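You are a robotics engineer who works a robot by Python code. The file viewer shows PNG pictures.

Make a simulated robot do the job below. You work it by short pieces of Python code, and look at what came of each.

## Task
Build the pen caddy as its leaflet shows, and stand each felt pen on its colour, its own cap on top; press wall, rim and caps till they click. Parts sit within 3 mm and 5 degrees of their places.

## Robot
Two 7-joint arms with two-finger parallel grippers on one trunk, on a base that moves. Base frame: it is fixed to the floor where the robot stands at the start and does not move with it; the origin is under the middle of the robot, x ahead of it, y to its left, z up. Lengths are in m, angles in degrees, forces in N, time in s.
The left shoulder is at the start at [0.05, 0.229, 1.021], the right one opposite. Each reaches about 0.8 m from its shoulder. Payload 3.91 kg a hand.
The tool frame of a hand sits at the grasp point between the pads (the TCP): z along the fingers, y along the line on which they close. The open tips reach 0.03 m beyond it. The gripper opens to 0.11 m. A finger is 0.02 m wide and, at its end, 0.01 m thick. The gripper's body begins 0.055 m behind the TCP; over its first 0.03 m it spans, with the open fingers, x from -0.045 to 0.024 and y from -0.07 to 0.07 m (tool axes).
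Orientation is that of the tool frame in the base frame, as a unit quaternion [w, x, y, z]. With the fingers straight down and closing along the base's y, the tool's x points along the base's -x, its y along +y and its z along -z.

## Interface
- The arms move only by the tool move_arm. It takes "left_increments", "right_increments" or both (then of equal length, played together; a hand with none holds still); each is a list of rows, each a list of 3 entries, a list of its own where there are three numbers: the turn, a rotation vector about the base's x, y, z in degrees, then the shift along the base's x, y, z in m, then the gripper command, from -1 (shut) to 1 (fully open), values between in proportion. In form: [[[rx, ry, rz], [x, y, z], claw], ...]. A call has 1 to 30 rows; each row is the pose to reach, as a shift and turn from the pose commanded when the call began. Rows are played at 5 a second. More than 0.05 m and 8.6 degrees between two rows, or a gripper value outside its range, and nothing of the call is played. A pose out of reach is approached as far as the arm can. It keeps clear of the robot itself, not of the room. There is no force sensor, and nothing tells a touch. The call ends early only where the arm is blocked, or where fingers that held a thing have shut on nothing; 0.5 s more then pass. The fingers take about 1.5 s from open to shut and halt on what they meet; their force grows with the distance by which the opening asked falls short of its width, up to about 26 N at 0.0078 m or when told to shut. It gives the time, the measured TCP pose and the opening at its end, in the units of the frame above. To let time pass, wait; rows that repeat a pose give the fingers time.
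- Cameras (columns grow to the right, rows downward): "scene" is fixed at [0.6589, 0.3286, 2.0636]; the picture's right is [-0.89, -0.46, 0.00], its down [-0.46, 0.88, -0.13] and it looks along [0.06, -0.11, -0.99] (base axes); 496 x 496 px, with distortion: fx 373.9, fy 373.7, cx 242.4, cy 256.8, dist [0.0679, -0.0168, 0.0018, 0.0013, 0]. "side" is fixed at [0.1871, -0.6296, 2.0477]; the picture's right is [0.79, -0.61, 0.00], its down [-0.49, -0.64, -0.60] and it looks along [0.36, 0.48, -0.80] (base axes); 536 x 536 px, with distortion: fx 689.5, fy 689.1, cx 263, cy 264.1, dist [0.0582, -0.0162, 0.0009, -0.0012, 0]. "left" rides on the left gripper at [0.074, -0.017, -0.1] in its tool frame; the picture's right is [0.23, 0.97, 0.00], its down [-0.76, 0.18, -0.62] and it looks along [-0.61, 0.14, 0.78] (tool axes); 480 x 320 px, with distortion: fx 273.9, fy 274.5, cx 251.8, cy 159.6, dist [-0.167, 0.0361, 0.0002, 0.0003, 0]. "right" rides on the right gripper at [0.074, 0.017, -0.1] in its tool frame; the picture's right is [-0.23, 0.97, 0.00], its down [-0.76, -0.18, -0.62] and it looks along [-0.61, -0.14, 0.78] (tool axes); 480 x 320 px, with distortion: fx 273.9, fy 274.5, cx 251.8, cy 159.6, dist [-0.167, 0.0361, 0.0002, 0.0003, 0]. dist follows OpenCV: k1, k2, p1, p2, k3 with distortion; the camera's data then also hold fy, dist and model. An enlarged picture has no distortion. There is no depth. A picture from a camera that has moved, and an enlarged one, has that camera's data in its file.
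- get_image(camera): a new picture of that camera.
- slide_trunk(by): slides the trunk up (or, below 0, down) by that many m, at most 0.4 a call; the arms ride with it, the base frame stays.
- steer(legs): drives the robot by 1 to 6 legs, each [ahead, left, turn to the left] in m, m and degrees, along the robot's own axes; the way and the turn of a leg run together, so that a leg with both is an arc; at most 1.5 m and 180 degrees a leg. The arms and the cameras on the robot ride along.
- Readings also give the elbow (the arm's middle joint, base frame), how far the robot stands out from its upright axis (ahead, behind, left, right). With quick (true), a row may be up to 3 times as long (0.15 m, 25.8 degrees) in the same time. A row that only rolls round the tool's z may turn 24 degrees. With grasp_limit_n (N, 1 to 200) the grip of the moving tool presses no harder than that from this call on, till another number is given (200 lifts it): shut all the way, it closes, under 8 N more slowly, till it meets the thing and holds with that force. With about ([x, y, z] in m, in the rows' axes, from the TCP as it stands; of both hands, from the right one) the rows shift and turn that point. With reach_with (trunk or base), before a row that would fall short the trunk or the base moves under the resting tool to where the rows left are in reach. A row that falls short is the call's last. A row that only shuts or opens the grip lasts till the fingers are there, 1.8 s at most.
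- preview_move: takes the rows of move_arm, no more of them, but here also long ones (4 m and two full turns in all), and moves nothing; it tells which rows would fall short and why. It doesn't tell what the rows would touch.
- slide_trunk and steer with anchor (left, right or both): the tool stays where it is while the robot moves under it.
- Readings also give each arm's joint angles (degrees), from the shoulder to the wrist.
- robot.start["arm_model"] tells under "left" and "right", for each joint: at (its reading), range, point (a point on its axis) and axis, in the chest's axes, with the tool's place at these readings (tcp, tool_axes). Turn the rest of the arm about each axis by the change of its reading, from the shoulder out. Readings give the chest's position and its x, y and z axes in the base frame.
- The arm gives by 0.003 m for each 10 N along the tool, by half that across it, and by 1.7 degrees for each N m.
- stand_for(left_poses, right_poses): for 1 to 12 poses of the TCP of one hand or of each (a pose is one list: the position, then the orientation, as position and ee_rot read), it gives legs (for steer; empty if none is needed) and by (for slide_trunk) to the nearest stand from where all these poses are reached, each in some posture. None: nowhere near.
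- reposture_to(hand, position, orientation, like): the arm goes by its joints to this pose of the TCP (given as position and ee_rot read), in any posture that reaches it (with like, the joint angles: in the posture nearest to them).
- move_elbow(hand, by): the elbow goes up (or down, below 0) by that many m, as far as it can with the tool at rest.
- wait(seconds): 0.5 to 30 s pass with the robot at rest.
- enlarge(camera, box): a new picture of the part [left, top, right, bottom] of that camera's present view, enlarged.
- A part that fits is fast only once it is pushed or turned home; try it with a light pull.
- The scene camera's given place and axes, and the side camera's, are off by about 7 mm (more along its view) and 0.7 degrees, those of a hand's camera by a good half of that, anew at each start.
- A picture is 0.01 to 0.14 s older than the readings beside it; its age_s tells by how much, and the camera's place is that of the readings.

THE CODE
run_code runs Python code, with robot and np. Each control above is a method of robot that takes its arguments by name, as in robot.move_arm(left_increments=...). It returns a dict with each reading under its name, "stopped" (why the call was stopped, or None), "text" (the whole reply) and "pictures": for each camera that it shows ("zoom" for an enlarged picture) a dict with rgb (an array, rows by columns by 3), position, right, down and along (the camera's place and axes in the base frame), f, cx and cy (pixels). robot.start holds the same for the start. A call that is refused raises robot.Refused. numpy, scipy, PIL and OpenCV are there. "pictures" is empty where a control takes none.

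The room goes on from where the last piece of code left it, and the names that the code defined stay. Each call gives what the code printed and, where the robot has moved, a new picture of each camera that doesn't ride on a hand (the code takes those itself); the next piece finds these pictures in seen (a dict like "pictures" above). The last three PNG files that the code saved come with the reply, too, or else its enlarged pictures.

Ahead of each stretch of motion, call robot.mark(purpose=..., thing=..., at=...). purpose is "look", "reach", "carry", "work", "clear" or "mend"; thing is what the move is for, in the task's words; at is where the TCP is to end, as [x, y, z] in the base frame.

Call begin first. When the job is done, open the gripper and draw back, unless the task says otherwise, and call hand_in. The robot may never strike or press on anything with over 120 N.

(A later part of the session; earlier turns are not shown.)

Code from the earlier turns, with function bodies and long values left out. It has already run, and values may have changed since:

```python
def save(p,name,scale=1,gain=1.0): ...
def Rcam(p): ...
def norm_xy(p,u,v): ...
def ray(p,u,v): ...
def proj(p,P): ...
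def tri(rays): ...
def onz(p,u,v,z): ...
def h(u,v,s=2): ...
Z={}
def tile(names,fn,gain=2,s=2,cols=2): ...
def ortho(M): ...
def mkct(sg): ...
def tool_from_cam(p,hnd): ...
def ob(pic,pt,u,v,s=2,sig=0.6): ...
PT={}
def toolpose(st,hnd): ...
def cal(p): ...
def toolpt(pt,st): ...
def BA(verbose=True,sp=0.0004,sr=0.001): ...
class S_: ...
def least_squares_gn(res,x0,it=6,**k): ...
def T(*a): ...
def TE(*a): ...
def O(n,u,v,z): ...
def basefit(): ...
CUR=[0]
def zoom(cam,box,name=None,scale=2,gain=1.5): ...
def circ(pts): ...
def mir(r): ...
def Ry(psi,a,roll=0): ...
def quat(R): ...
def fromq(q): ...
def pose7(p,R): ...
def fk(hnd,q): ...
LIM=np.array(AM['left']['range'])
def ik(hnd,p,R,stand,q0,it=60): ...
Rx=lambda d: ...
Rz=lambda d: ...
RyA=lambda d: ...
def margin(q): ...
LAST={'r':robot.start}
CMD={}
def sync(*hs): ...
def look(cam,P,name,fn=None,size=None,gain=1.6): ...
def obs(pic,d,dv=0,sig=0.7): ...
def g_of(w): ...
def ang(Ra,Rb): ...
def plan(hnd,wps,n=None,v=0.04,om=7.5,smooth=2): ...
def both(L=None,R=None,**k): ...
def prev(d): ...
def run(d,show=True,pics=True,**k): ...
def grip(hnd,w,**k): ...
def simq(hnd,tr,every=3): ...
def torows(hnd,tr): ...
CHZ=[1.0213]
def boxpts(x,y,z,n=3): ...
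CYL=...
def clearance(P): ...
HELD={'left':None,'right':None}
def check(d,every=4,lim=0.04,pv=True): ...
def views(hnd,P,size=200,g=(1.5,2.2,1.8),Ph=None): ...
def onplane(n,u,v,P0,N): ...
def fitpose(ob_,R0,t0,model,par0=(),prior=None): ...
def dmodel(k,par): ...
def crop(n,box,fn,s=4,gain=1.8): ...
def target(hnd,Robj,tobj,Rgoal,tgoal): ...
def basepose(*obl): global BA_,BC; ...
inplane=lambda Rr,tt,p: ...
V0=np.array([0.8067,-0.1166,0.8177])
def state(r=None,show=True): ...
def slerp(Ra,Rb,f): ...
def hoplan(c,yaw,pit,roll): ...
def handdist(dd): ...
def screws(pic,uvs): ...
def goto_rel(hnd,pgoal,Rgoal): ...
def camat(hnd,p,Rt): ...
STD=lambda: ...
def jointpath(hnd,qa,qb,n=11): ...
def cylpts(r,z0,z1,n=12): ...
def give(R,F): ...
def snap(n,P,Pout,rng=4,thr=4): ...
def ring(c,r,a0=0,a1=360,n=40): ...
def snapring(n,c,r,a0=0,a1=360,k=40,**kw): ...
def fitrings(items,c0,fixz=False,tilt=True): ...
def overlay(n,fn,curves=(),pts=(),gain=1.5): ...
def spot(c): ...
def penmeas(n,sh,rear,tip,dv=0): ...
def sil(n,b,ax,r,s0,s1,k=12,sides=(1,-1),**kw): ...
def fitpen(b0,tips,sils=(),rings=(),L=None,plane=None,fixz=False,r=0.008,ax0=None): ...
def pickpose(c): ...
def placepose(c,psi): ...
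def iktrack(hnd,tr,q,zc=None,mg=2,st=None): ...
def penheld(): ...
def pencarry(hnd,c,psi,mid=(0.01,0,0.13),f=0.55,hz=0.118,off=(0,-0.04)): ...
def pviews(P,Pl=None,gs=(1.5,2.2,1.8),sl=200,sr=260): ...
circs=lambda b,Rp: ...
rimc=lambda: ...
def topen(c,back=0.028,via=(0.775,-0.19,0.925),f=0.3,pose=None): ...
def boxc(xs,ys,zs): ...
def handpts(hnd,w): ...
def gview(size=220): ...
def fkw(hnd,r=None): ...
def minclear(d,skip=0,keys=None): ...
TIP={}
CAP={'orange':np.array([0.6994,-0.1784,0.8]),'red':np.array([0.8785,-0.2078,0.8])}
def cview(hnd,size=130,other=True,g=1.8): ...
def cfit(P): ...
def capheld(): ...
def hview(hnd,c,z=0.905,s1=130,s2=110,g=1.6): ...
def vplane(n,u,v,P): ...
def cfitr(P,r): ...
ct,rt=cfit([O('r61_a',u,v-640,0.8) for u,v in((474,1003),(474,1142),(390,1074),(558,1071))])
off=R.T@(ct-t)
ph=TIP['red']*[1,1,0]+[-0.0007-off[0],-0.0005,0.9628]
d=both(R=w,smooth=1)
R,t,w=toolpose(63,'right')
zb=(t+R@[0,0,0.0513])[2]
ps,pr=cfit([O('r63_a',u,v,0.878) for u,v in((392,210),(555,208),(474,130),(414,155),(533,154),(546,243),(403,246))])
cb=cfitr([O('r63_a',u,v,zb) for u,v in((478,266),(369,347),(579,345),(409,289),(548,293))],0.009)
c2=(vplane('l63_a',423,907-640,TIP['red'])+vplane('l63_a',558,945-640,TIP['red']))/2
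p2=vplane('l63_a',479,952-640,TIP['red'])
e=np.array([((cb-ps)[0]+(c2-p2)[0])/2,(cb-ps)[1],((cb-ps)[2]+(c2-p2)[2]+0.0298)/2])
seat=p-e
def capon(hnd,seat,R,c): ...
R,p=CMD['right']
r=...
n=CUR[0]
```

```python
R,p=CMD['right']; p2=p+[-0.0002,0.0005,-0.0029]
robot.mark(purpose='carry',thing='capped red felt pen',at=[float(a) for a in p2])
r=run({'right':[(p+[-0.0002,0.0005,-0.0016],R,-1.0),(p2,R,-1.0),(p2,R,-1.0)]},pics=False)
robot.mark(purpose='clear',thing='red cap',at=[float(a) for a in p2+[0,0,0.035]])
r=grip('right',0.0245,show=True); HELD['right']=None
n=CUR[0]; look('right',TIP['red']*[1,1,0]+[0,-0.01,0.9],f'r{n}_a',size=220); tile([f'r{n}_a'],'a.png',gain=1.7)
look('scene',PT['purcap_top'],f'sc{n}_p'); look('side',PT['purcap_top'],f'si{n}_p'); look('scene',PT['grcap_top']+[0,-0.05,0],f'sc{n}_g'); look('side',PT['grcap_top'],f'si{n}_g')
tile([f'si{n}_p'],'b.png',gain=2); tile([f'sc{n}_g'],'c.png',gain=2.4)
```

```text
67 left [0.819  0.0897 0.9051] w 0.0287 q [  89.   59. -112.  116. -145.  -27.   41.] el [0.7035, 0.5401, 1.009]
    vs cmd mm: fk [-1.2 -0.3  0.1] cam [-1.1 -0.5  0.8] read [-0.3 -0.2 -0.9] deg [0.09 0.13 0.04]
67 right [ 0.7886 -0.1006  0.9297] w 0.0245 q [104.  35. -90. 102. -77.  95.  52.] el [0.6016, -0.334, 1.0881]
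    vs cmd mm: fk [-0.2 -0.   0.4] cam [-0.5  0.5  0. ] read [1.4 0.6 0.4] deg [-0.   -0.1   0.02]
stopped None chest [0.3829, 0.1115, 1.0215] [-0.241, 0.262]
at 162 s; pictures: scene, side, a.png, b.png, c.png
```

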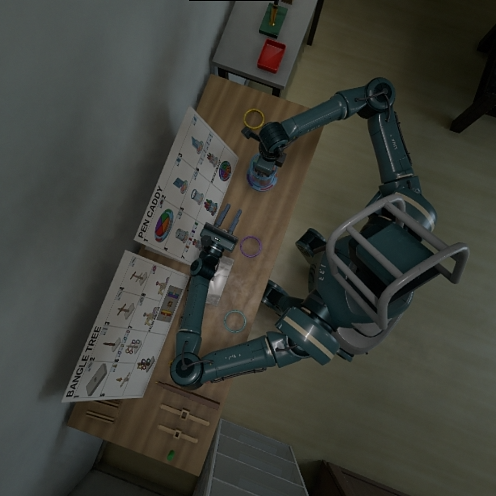

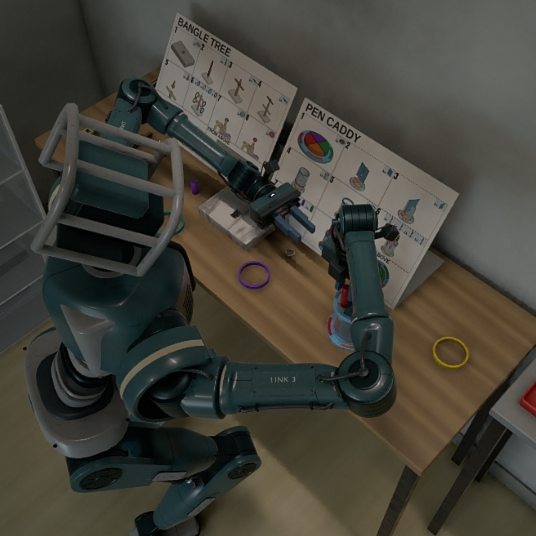

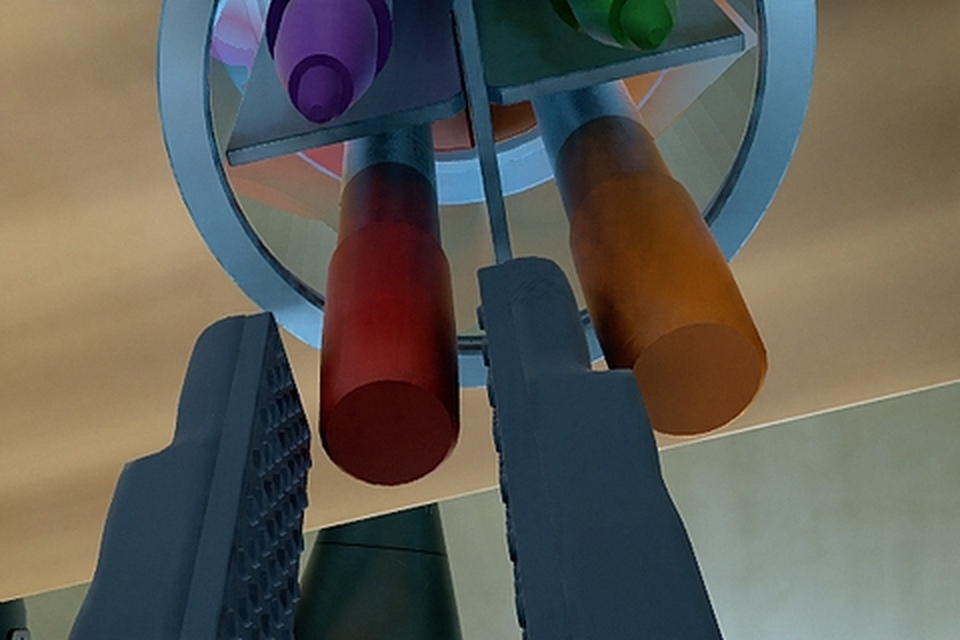

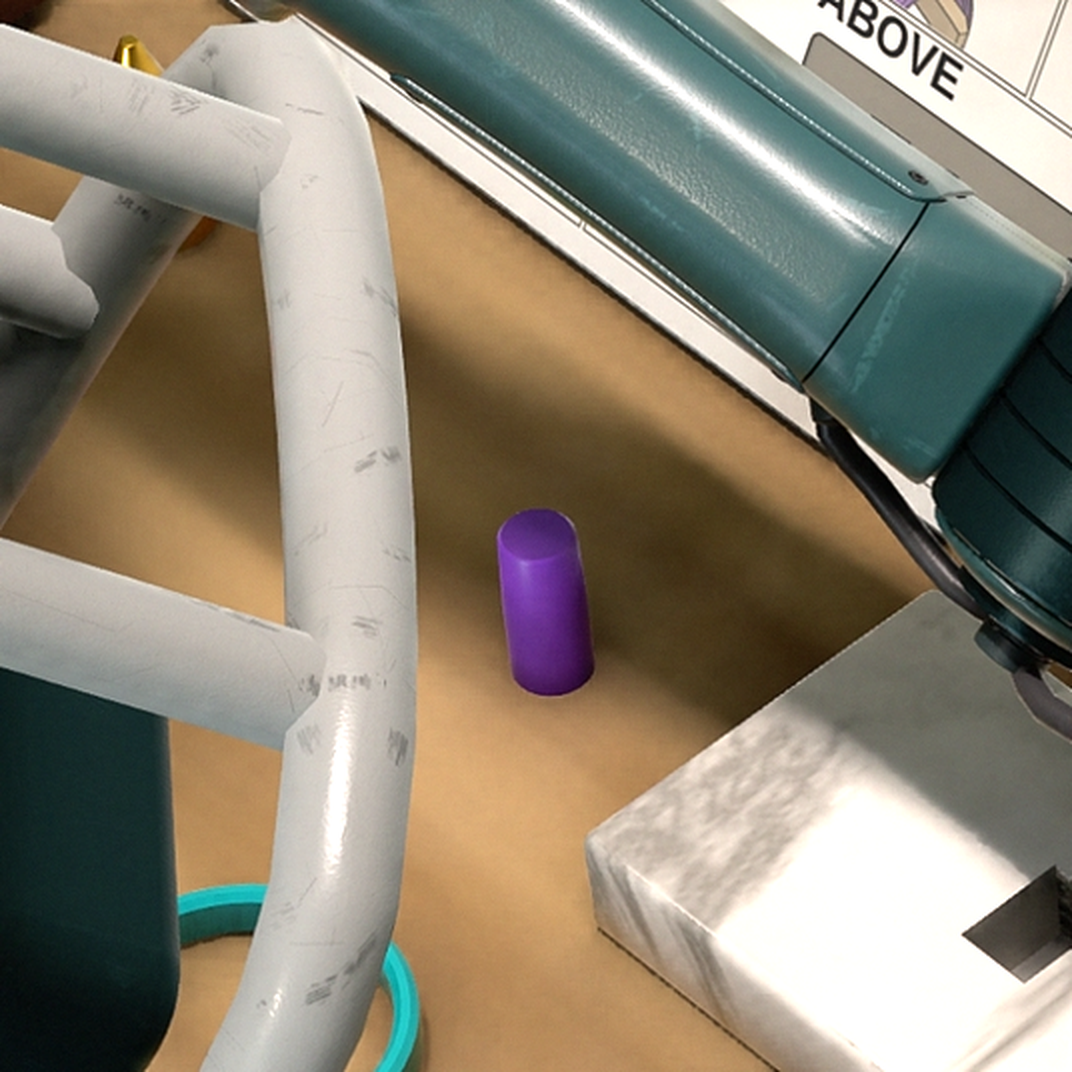

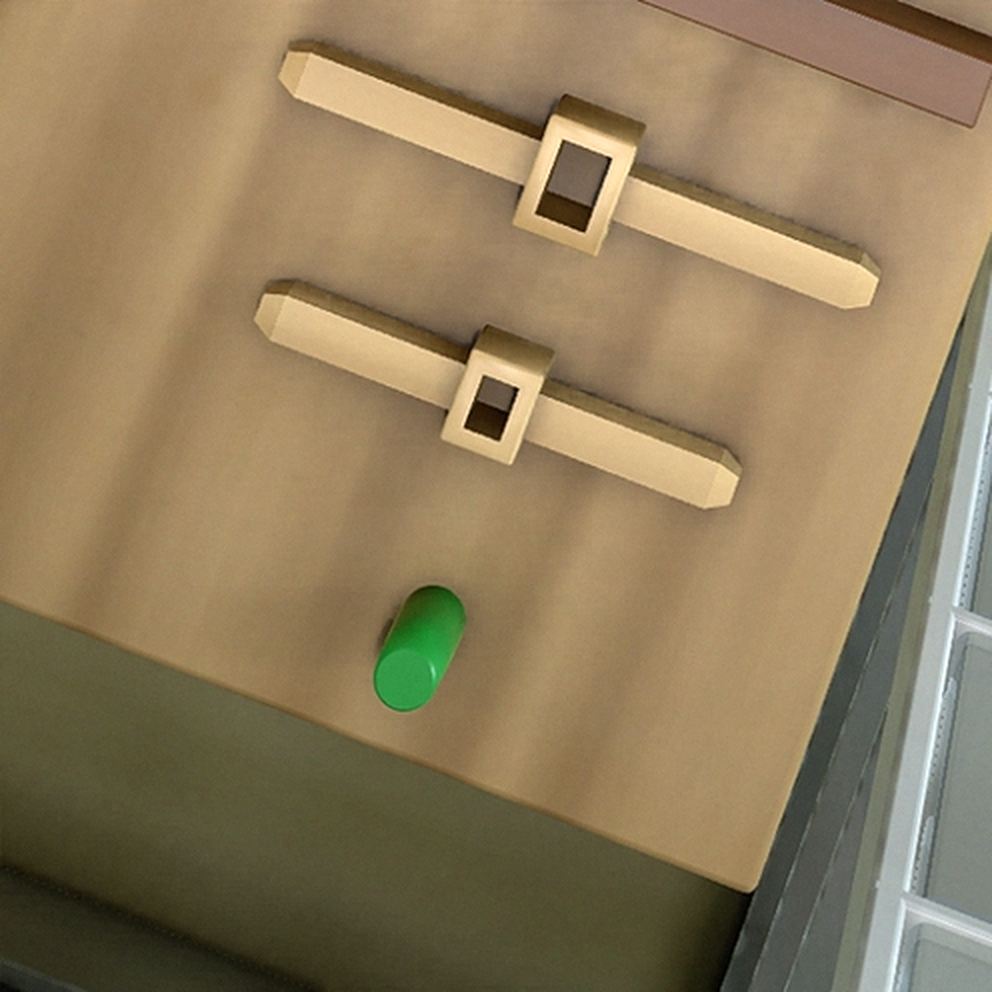

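```python
ct,rt=cfit([O('r67_a',u,v,0.918) for u,v in((390,379),(390,486),(325,433),(455,432))]); print(ct,rt,spot('red')); CYL['rpen']=(ct[0],ct[1],0.009,0.9185)
print(O('si67_p',537,535,0.8),PT['purcap_top'],O('sc67_g',405,680,0.8),PT['grcap_top'])
CAP['purple']=np.array([0.7672,0.4274,0.8]); CAP['green']=O('sc67_g',405,680,0.8)
def cappose(top,psi,a):
    R=Ry(psi,a); return np.array(top)+[0,0,-0.0105]-0.0205*R[:,2],R
q0=LAST['r']['left_joint angles']; svL=CMD['left']
for psi,a in((-86.5,0),(-86.5,10),(-86.5,20),(-41.5,10),(-41.5,20)):
    pk,RK=cappose(CAP['purple'],psi+10,a); pp,RP=cappose(TIP['purple']*[1,1,0]+[0,0,0.918],psi,a); gk,GK=cappose(CAP['green'],10,a); gp,GP=cappose(TIP['green']*[1,1,0]+[0,0,0.918],psi,a)
    CMD['left']=svL; q=q0; print(psi,a)
    for nm,w in(('pick',[(pk+[0,0,0.06],RK,None),(pk,RK,None)]),('hover',[(pk+[0,0,0.08],RK,None),(pp+[0,0,0.055],RP,None)]),('seat',[(pp,RP,None)]),('gpick',[(pp+[0,0,0.04],RP,None),((0.77,0.4,0.93),slerp(RP,GK,0.5),None),(gk+[0,0,0.06],GK,None),(gk,GK,None)]),('ghover',[(gk+[0,0,0.06],GK,None),((0.77,0.4,0.94),slerp(RP,GK,0.5),None),(gp+[0,0,0.058],GP,None)]),('gseat',[(gp,GP,None)])):
        tr=plan('left',w); o=iktrack('left',tr,q); q=o[-1][0]; CMD['left']=(tr[-1][1],tr[-1][0]); Q=np.array([x[0] for x in o])
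        print('  ',nm,np.round(q),'err',round(max(x[1] for x in o),3),'el',o[-1][2][3].round(3),'margin',np.round(np.minimum(Q-LIM[:,0],LIM[:,1]-Q).min(0)))
CMD['left']=svL
```

```text
[ 0.7885 -0.1005  0.918 ] 0.00760297993005266 [ 0.7887 -0.1007  0.778 ]
[0.7664 0.4274 0.8   ] [0.7668 0.4275 0.8   ] [0.6433 0.8338 0.8   ] [0.6435 0.8341 0.8   ]
-86.5 0
   pick [ 141.   96. -143.  127.  -95.   91.  -31.] err 0.119 el [0.543 0.628 0.996] margin [ 23.  51.   2.   3.   2.  19. 107.]
   hover [ 121.  -14. -111.   52.  -49.   89.  -15.] err 0.0 el [0.713 0.181 1.167] margin [ 23.   9.   7.  16.  72.  17. 141.]
   seat [ 117.  -13. -114.   57.  -52.   82.  -13.] err 0.0 el [0.725 0.184 1.149] margin [ 51.  10.  33.  53. 112.  30. 158.]
   gpick [ 113.  117.  -98.   65. -104.   96.  -30.] err 0.0 el [0.427 0.627 0.971] margin [  5.  12.   2.  18.  59.   2. 142.]
   ghover [112. -21. -98.  36. -65.  97. -16.] err 0.011 el [0.716 0.142 1.105] margin [ 57.   2.  49.  19.  59.   2. 142.]
   gseat [ 107.  -20. -100.   43.  -67.   91.  -13.] err 0.0 el [0.721 0.148 1.103] margin [ 60.   2.  47.  37.  97.  20. 157.]
-86.5 10
   pick [ 136.  104. -135.  126.  -92.   88.  -39.] err 0.124 el [0.51  0.629 0.967] margin [ 28.  43.   2.   2.   2.  22. 108.]
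   hover [ 121.   -5. -108.   64.  -51.   77.  -12.] err 0.0 el [0.729 0.224 1.175] margin [ 28.  18.  15.  16.  75.  20. 134.]
   seat [ 117.   -5. -111.   69.  -54.   70.  -10.] err 0.0 el [0.741 0.225 1.156] margin [ 51.  18.  36.  65. 110.  42. 162.]
   gpick [ 126.  124.  -96.   71. -112.   97.  -33.] err 0.0 el [0.41  0.612 0.926] margin [  6.  20.   7.  14.  52.   2. 139.]
   ghover [112. -12. -95.  52. -65.  86. -10.] err 0.0 el [0.734 0.187 1.133] margin [ 42.  11.  42.  15.  52.   2. 140.]
   gseat [107. -10. -98.  58. -68.  80.  -8.] err 0.0 el [0.747 0.194 1.109] margin [ 60.  12.  49.  54.  96.  32. 163.]
-86.5 20
   pick [ 86. 104. -93. 124. -78.  69. -49.] err 0.442 el [0.486 0.635 1.025] margin [ 47.  36.   2.  13.   2.  39. 110.]
   hover [103.   4. -82.  75. -79.  82.  -1.] err 0.0 el [0.775 0.263 1.094] margin [ 67.  27.  57.  15.  84.  32. 125.]
   seat [ 98.   5. -85.  79. -83.  77.  -0.] err 0.0 el [0.781 0.269 1.066] margin [ 70.  28.  62.  65.  81.  35. 171.]
   gpick [107. 129. -96.  76. -91.  78. -32.] err 0.0 el [0.362 0.608 0.968] margin [ 63.  15.  51.  10.  73.  26. 140.]
   ghover [103.  -3. -81.  65. -80.  83.  -4.] err 0.0 el [0.764 0.225 1.094] margin [ 65.  15.  56.  10.  73.  25. 140.]
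   gseat [ 98.  -2. -85.  70. -84.  77.  -2.] err 0.0 el [0.772 0.232 1.065] margin [ 70.  21.  62.  66.  80.  35. 169.]
-41.5 10
   pick [ 132.  106. -132.  132. -100.   87.   10.] err 0.051 el [0.5   0.629 0.964] margin [ 30.  41.   2.   5.   2.  23. 100.]
   hover [ 121.   -6. -106.   67.  -60.   79.   39.] err 0.0 el [0.726 0.218 1.176] margin [ 31.  17.  19.  11.  68.  20. 124.]
   seat [ 117.   -6. -109.   72.  -64.   72.   42.] err 0.0 el [0.737 0.218 1.156] margin [ 51.  17.  38.  67. 100.  39. 130.]
   gpick [ 126.  124.  -96.   71. -111.   97.  -33.] err 0.0 el [0.409 0.612 0.927] margin [ 19.  19.  20.  12.  53.   2. 117.]
   ghover [114. -13. -96.  55. -70.  86.  38.] err 0.0 el [0.726 0.181 1.142] margin [ 41.  10.  43.  13.  53.   2. 113.]
   gseat [ 110.  -12. -100.   61.  -73.   80.   41.] err 0.0 el [0.739 0.185 1.119] margin [ 58.  11.  47.  56.  91.  32. 131.]
-41.5 20
   pick [ 124.  114. -123.  135. -103.   78.    5.] err 0.043 el [0.455 0.626 0.951] margin [ 34.  33.   2.   6.   2.  31. 103.]
   hover [ 120.   -0. -101.   79.  -74.   72.   49.] err 0.0 el [0.739 0.248 1.172] margin [ 39.  23.  28.   5.  65.  27. 115.]
   seat [ 116.   -0. -105.   83.  -78.   66.   53.] err 0.0 el [0.749 0.246 1.152] margin [ 52.  23.  42.  61.  86.  46. 119.]
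   gpick [ 135.  131.  -93.   76. -115.   96.  -37.] err 0.0 el [0.401 0.595 0.889] margin [ 29.  15.  30.   6.  49.   3. 108.]
   ghover [ 120.   -7. -102.   70.  -71.   72.   46.] err 0.0 el [0.727 0.211 1.17 ] margin [ 28.  15.  29.   7.  50.   3. 109.]
   gseat [ 116.   -7. -106.   74.  -75.   66.   50.] err 0.0 el [0.738 0.21  1.149] margin [ 52.  16.  41.  70.  89.  46. 122.]
at 162 s; pictures: none, as the robot has not moved
```

```python
CA=15; CAP['purple']=np.array([0.7668,0.4274,0.8])
pk,RK=cappose(CAP['purple'],-55,CA)
qg,e,el=ik('left',pk+[0,0,0.075],RK,STD(),[100,100,-98,128,-88,80,-15]); print(qg.round(),e,el)
def fkq(hnd,q):
    R,t,pts,_=fk(hnd,q); Rb=Rz(-12.0); return Rb@R,Rb@t+[0.3823,0.1112,CHZ[0]]
q0=np.array(LAST['r']['left_joint angles'])
ws=[]
for s in np.linspace(0,1,9)[1:]:
    R_,t_=fkq('left',q0+s*(qg-q0)); ws.append((t_,R_,0.034)); z=R_[:,2]; print(round(s,2),t_,np.degrees(np.arctan2(z[1],z[0])).round(),np.degrees(np.arccos(-z[2])).round(),np.degrees(np.arcsin(R_[2,1])).round())
R,p=CMD['right']
wr=[(p+[0,0,0.028],R,None,0.4),(p+[-0.002,-0.03,0.042],R,0.03),(np.array([0.78,-0.33,0.965]),R,0.05)]
d=both(L=ws+[(pk+[0,0,0.035],RK,0.034,0.5)],R=wr,smooth=1); check(d,every=2)
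```

```text
[ 80. 105. -71. 129. -78.  81. -18.] 2.7755575615628914e-17 [0.4846 0.635  1.0386]
0.12 [0.8683 0.1225 0.9067] -74.0 85.0 -2.0
0.25 [0.9032 0.1675 0.9028] -62.0 78.0 -4.0
0.38 [0.9203 0.2191 0.8947] -51.0 69.0 -6.0
0.5 [0.9187 0.2717 0.8852] -44.0 59.0 -7.0
0.62 [0.8994 0.3212 0.8772] -39.0 48.0 -8.0
0.75 [0.865  0.365  0.8731] -37.0 37.0 -7.0
0.88 [0.8186 0.4018 0.8751] -40.0 25.0 -5.0
1.0 [0.7638 0.4317 0.8843] -55.0 15.0 -0.0
left {('hand', 'leaf0'): (-0.026, 7), ('hand', 'leaf1'): (-0.0071, 9), ('hand', 'purcap'): (0.0159, 16)}
   0 [0.8339 0.0993 0.9055] [  89.   61. -110.  116. -144.  -23.   40.] 0.0 el [0.697 0.545 1.011]
   2 [0.8733 0.1312 0.9056] [  87.   66. -106.  118. -139.  -11.   36.] 0.0 el [0.676 0.564 1.01 ]
   4 [0.9052 0.1785 0.9008] [  91.   71. -106.  119. -137.    1.   37.] 0.0 el [0.653 0.582 1.019]
   6 [0.9186 0.2367 0.8915] [ 115.   76. -128.  121. -125.   12.   29.] 0.0 el [0.627 0.596 1.05 ]
   8 [0.9069 0.2989 0.881 ] [ 131.   83. -138.  123. -105.   30.    9.] 0.0 el [0.589 0.614 1.043]
   10 [0.8693 0.3569 0.8745] [ 137.   94. -135.  125.  -96.   55.   -3.] 0.0 el [0.55  0.627 1.008]
   12 [0.8117 0.404  0.877 ] [ 139.  102. -127.  127.  -90.   80.  -12.] 0.0 el [0.519 0.629 0.976]
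   14 [0.7675 0.4297 0.8707] [ 138.  107. -123.  129.  -87.   94.  -16.] 0.0 el [0.499 0.628 0.958]
   16 [0.7638 0.4317 0.8443] [ 136.  109. -126.  130.  -91.   91.  -18.] 0.0 el [0.49  0.627 0.951]
right {('hand', 'gpen'): (0.0201, 0), ('hand', 'ppen'): (0.02, 0), ('hand', 'rpen'): (0.0031, 0), ('hand', 'caddy'): (0.0382, 0), ('hand', 'open'): (0.0041, 0)}
   0 [ 0.7886 -0.1008  0.9342] [105.  35. -90. 101. -76.  96.  52.] 0.0 el [ 0.602 -0.334  1.089]
   2 [ 0.7886 -0.1008  0.9483] [106.  35. -89. 100. -75.  97.  51.] 0.0 el [ 0.601 -0.332  1.095]
   4 [ 0.7876 -0.1153  0.9637] [107.  36. -88.  99. -74.  99.  49.] 0.0 el [ 0.593 -0.338  1.1  ]
   6 [ 0.7859 -0.1505  0.9708] [108.  41. -88.  99. -74. 101.  44.] 0.0 el [ 0.575 -0.356  1.098]
   8 [ 0.7847 -0.1883  0.9696] [108.  46. -89.  98. -75. 102.  39.] 0.0 el [ 0.556 -0.372  1.092]
   10 [ 0.7834 -0.2261  0.9684] [108.  50. -89.  97. -77. 103.  33.] 0.0 el [ 0.538 -0.385  1.087]
   12 [ 0.7822 -0.2639  0.9671] [107.  53. -89.  94. -78. 104.  27.] 0.0 el [ 0.522 -0.395  1.082]
   14 [ 0.7809 -0.3017  0.9659] [107.  56. -90.  91. -80. 104.  21.] 0.0 el [ 0.508 -0.402  1.078]
   16 [ 0.78  -0.33   0.965] [107.  58. -90.  88. -81. 105.  16.] 0.0 el [ 0.5   -0.406  1.075]
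17 rows; every row is in reach
at 162 s; pictures: scene, side
```

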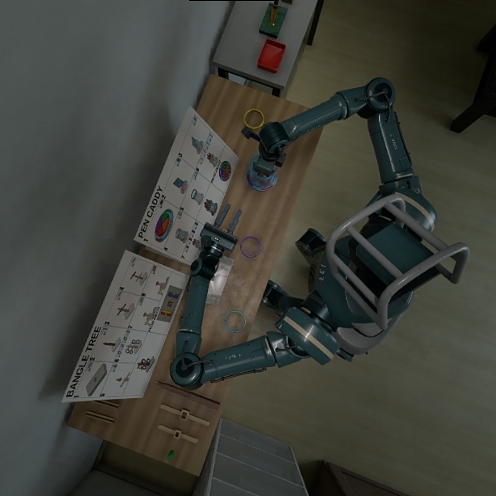

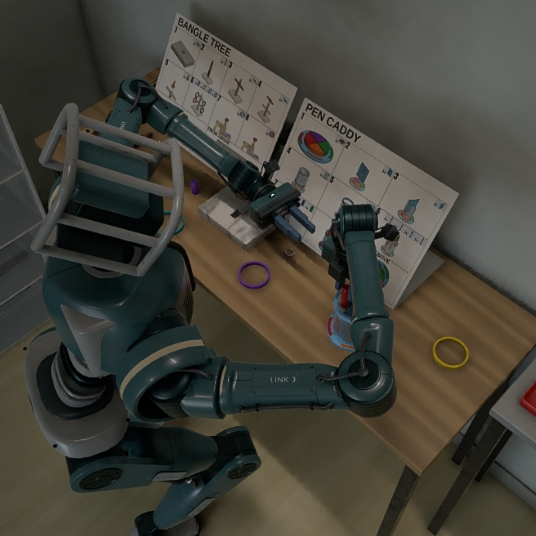

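```python
import time
rng=np.random.default_rng(0)
HP=handpts('left',0.034)[::5]
def mk(x):
    return [(x[:3],Ry(x[3],x[4]),0.03),(x[5:8],Ry(x[8],x[9]),0.034),(pk+[0,0,0.07],RK,0.034),(pk+[0,0,0.035],RK,0.034,0.5)]
def cost(x):
    tr=plan('left',mk(x),smooth=1); o=iktrack('left',tr,q0); Q=np.array([q0]+[a[0] for a in o])
    cl=min(min(v for k,v in clearance(HP@R_.T+p_).items() if k in('leaf0','leaf1','marble')) for p_,R_,g in tr[::2])
    mg=np.minimum(Q-LIM[:,0],LIM[:,1]-Q).min(0); P=np.array([a[0] for a in tr])
    return np.abs(np.diff(Q,axis=0)).sum()/100+np.abs(np.diff(Q,axis=0)).max()/10+50*max(a[1] for a in o)+np.maximum(12-mg,0).sum()/4+max(0.035-cl,0)*200+np.linalg.norm(np.diff(P,axis=0),axis=1).sum()*5+len(tr)*0.05
x=np.array([0.82,0.13,0.89,-72,66,0.81,0.27,0.885,-55,40.]); sg=np.array([.012,.02,.015,4,4,.012,.03,.015,6,5]); c=cost(x); t0=time.time(); k=0; print(c)
while time.time()-t0<25:
    y=x+sg*rng.normal(size=10)*rng.choice([0.3,1]); cy=cost(y); k+=1
    if cy<c: x,c=y,cy
print(k,c,x)
d=both(L=mk(x),R=wr,smooth=1); check({'left':d['left']},every=1)
```

```text
15.232555767768364
802 7.665171272198307 [  0.8395   0.114    0.8838 -63.5338  65.1894   0.8593   0.2376   0.8959 -40.8994  36.5863]
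left {('hand', 'leaf0'): (0.0335, 9), ('hand', 'purcap'): (0.0159, 17)}
   0 [0.8225 0.0931 0.9023] [  90.   60. -112.  118. -144.  -21.   41.] 0.0 el [0.699 0.543 1.014]
   1 [0.8261 0.0975 0.8984] [  91.   62. -111.  121. -142.  -13.   41.] 0.0 el [0.693 0.55  1.017]
   2 [0.8301 0.1025 0.894 ] [  91.   63. -109.  124. -140.   -3.   41.] 0.0 el [0.688 0.555 1.018]
   3 [0.8342 0.1074 0.8896] [  89.   64. -105.  127. -139.    8.   42.] 0.0 el [0.685 0.557 1.015]
   4 [0.8382 0.1159 0.8864] [  91.   64. -104.  129. -138.   17.   44.] 0.0 el [0.684 0.558 1.019]
   5 [0.8423 0.1328 0.8861] [  96.   65. -106.  131. -133.   25.   44.] 0.0 el [0.679 0.562 1.031]
   6 [0.8463 0.1564 0.888 ] [ 101.   67. -109.  132. -124.   31.   40.] 0.0 el [0.669 0.57  1.043]
   7 [0.8503 0.1816 0.8905] [ 106.   69. -109.  132. -115.   38.   37.] 0.0 el [0.659 0.576 1.05 ]
   8 [0.8544 0.2068 0.8929] [ 109.   71. -109.  131. -109.   46.   35.] 0.0 el [0.652 0.581 1.055]
   9 [0.8543 0.2339 0.8943] [ 112.   73. -109.  131. -103.   53.   32.] 0.0 el [0.642 0.587 1.057]
   10 [0.8447 0.2655 0.8933] [ 114.   77. -110.  131.  -97.   59.   25.] 0.0 el [0.621 0.6   1.051]
   11 [0.8285 0.3002 0.8906] [ 116.   84. -109.  131.  -92.   64.   15.] 0.0 el [0.592 0.614 1.039]
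   12 [0.8111 0.3355 0.8875] [ 117.   90. -109.  132.  -88.   71.    6.] 0.0 el [0.562 0.624 1.024]
   13 [0.7938 0.3708 0.8845] [ 118.   96. -108.  131.  -85.   78.   -3.] 0.0 el [0.535 0.63  1.01 ]
   14 [0.7776 0.4037 0.8804] [ 118.  101. -106.  130.  -84.   84.  -11.] 0.0 el [0.511 0.633 0.998]
   15 [0.7669 0.4253 0.8709] [ 117.  104. -106.  130.  -84.   87.  -16.] 0.0 el [0.495 0.633 0.99 ]
   16 [0.7638 0.4317 0.8566] [ 116.  106. -108.  129.  -86.   86.  -18.] 0.0 el [0.488 0.633 0.987]
   17 [0.7638 0.4317 0.8443] [ 115.  106. -110.  130.  -87.   84.  -18.] 0.0 el [0.485 0.633 0.987]
18 rows; every row is in reach
at 162 s; pictures: scene, side
```

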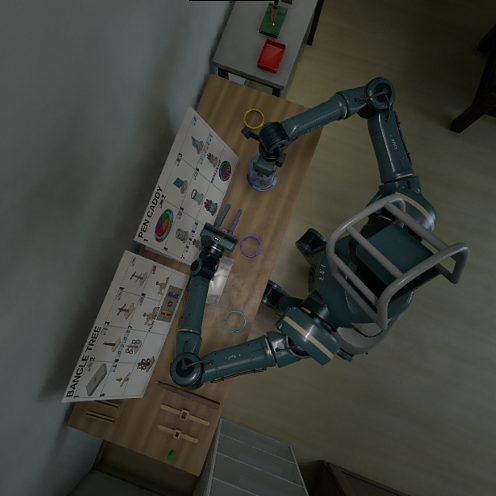

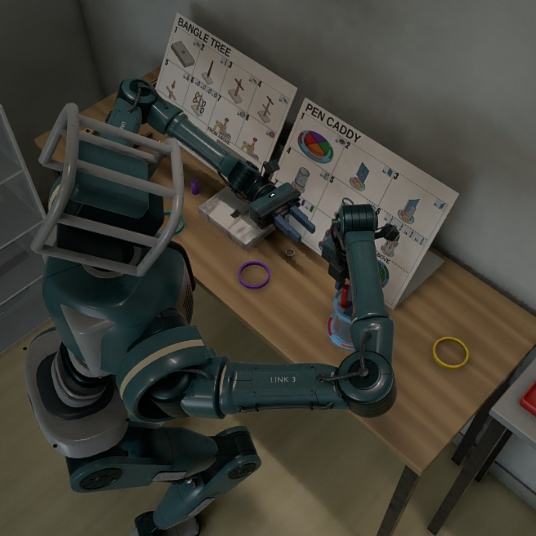

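```python
pkc=pk+[0.0005,0,0.0003]
wl=mk(x)[:2]+[(pkc+[0,0,0.07],RK,0.034),(pkc+[0,0,0.028],RK,0.034,0.55),(pkc,RK,0.034,0.27)]
d=both(L=wl,R=wr,smooth=1); check(d,every=30)
assert minclear({'left':d['left']},0,['leaf0','leaf1','marble'])>0.025
robot.mark(purpose='reach',thing='purple cap (right hand draws back from the red cap)',at=[float(a) for a in pkc])
r=run(d,show=True)
def cview2(hnd,top,size=170):
    n=CUR[0]; a=hnd[0]; look(hnd,top+[0,0,-0.02],f'{a}{n}_a',size=size); tile([f'{a}{n}',f'{a}{n}_a'],'a.png',gain=1.8)
    look('scene',V0+[0,0,0.02],f'sc{n}_a','b.png',gain=2.2); look('side',V0+[0,0,0.02],f'si{n}_a','c.png',gain=1.8)
cview2('left',CAP['purple'])
```

```text
left {('hand', 'leaf0'): (0.0337, 9), ('hand', 'purcap'): (0.0079, 18), ('hand', 'marble'): (0.031, 19), ('hand', 'table'): (0.018, 20)}
   0 [0.8225 0.0931 0.9023] [  90.   60. -112.  118. -144.  -22.   41.] 0.0 el [0.699 0.543 1.014]
   20 [0.7643 0.4317 0.8096] [ 112.  106. -115.  129.  -92.   77.  -19.] 0.0 el [0.483 0.634 0.987]
right {('hand', 'gpen'): (0.0201, 1), ('hand', 'ppen'): (0.02, 1), ('hand', 'rpen'): (0.0031, 0), ('hand', 'caddy'): (0.0372, 0), ('hand', 'open'): (0.0041, 0)}
   0 [ 0.7886 -0.1008  0.9332] [105.  35. -90. 101. -77.  96.  52.] 0.0 el [ 0.602 -0.334  1.089]
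   20 [ 0.78  -0.33   0.965] [107.  58. -90.  88. -81. 105.  16.] 0.0 el [ 0.5   -0.406  1.075]
21 rows; every row is in reach
68 left [0.7628 0.4312 0.8101] w 0.0348 q [ 109.  106. -112.  130.  -92.   77.  -19.] el [0.4825, 0.6357, 0.9907]
    vs cmd mm: fk [-1.4 -0.8  0.8] cam [-1.3  0.5 -0.2] read [-1.6 -0.6  0.1] deg [ 0.15 -0.08 -0.08]
68 right [ 0.7803 -0.3303  0.9653] w 0.0511 q [107.  58. -89.  88. -81. 105.  16.] el [0.5038, -0.4084, 1.0743]
    vs cmd mm: fk [ 0.1 -0.3  1.1] cam [ 0.7 -0.7 -1.4] read [ 0.4 -0.2 -0.4] deg [ 0.03 -0.15 -0.  ]
stopped None chest [0.3817, 0.1127, 1.0209] [-0.241, 0.262]
at 167 s; pictures: scene, side, a.png, b.png, c.png
```

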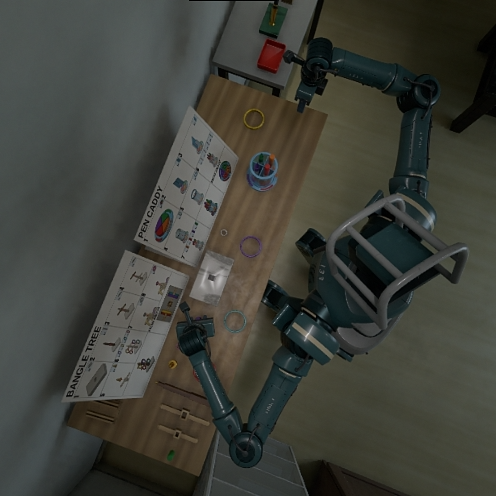

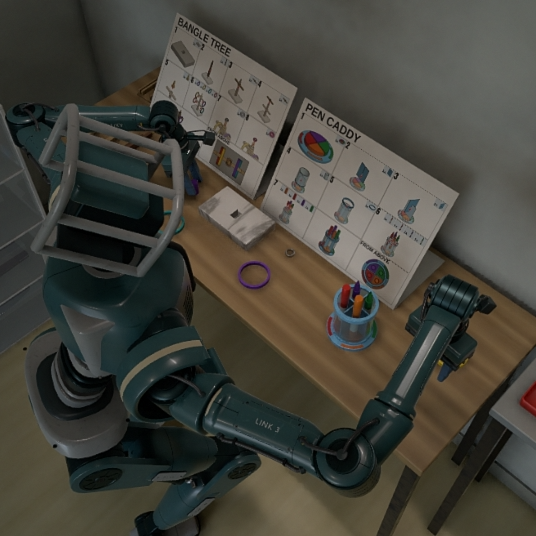

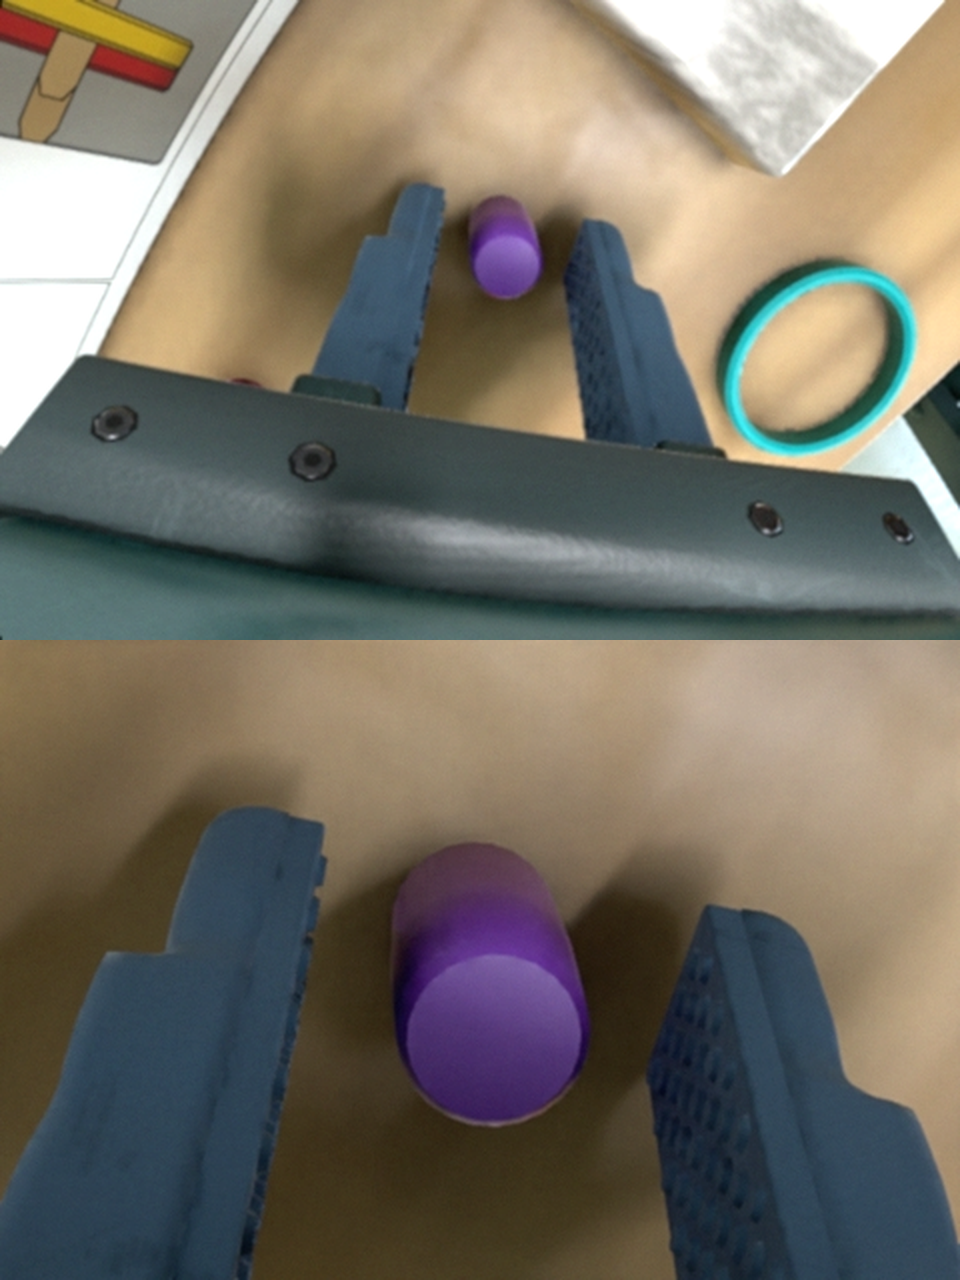

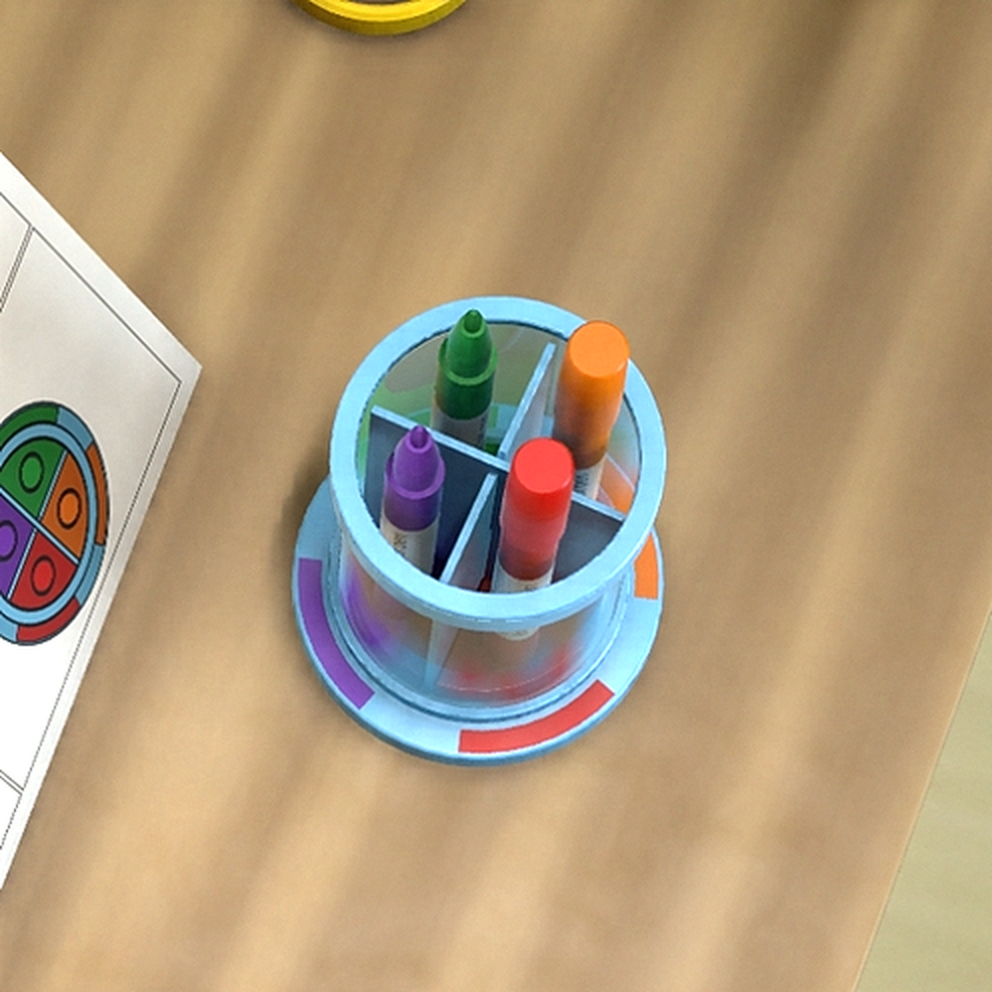

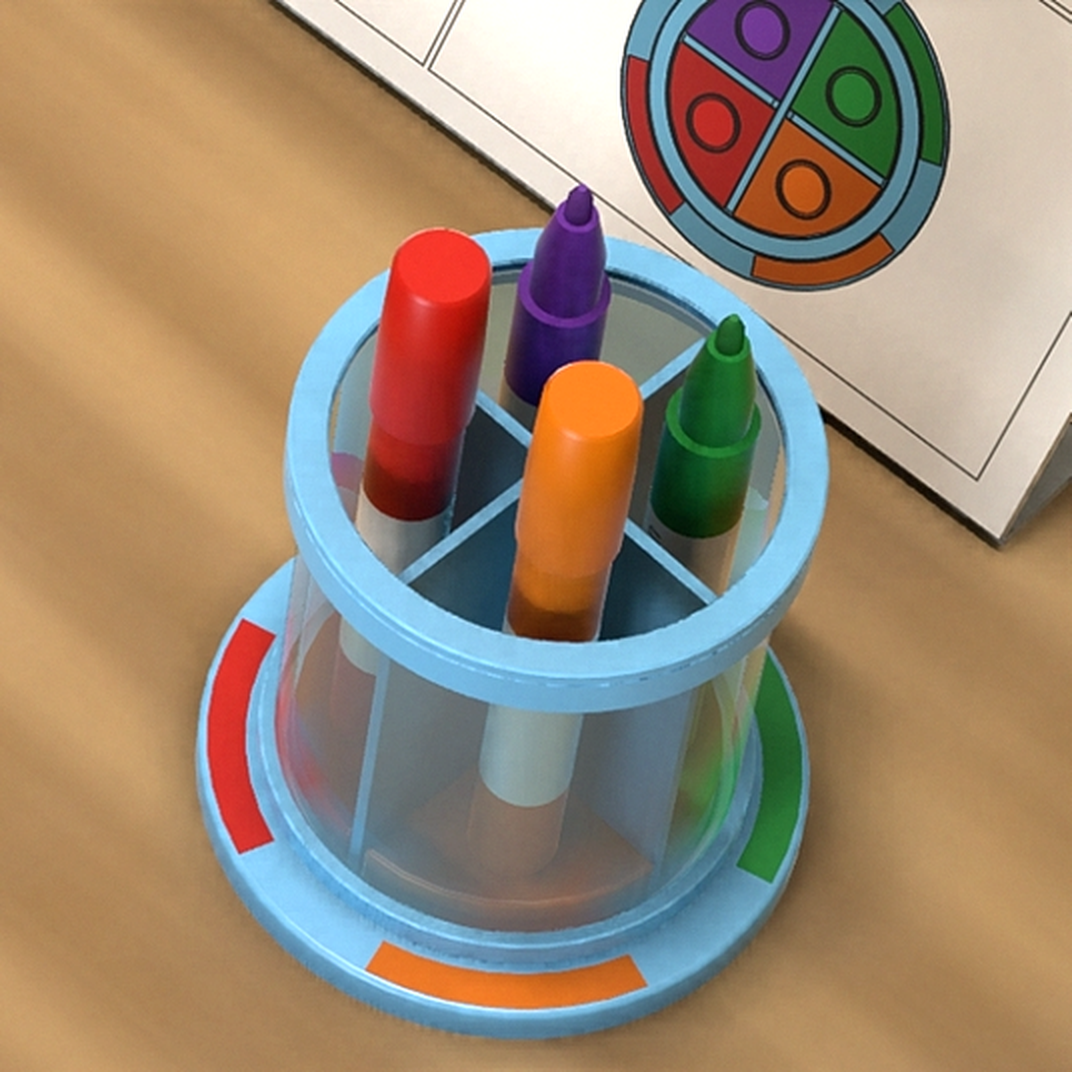

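```python
R,t,w=toolpose(68,'left')
ct,rt=cfit([O('l68_a',u,v-640,0.8) for u,v in((494,954),(494,1122),(407,1038),(581,1038))]); print(ct,rt,R.T@(ct+[0,0,-0.0105]-t))
print(TE(('sc68_a',597,349),('si68_a',594,399)),spot('orange'),TE(('sc68_a',542,466),('si68_a',443,266)),spot('red'))
for c,a,b in(('purple',(420,428),(582,187)),('green',(474,313),(733,317))): print(TIP[c],TE(('sc68_a',*a),('si68_a',*b)))
Z['sc68_r']=zoom('scene',[180,356,320,496],'a.png',gain=2.2); Z['si68_r']=zoom('side',[0,90,280,370],'b.png',gain=2)
tile(['r45','r51'],'c.png',gain=1.8)
```

```text
[0.766  0.4277 0.8   ] 0.007549145430726092 [-0.0007 -0.0005  0.0211]
(array([ 0.7909, -0.1357,  0.918 ]), array([0.1, 0.1])) [ 0.7908 -0.135   0.778 ] (array([ 0.7892, -0.1006,  0.9178]), array([0.1, 0.1])) [ 0.7887 -0.1007  0.778 ]
[ 0.8238 -0.0984  0.9078] (array([ 0.8235, -0.0984,  0.9083]), array([0.2, 0.2]))
[ 0.8257 -0.1335  0.908 ] (array([ 0.8255, -0.1335,  0.9081]), array([0.1, 0.1]))
at 167 s; pictures: a.png, b.png, c.png
```

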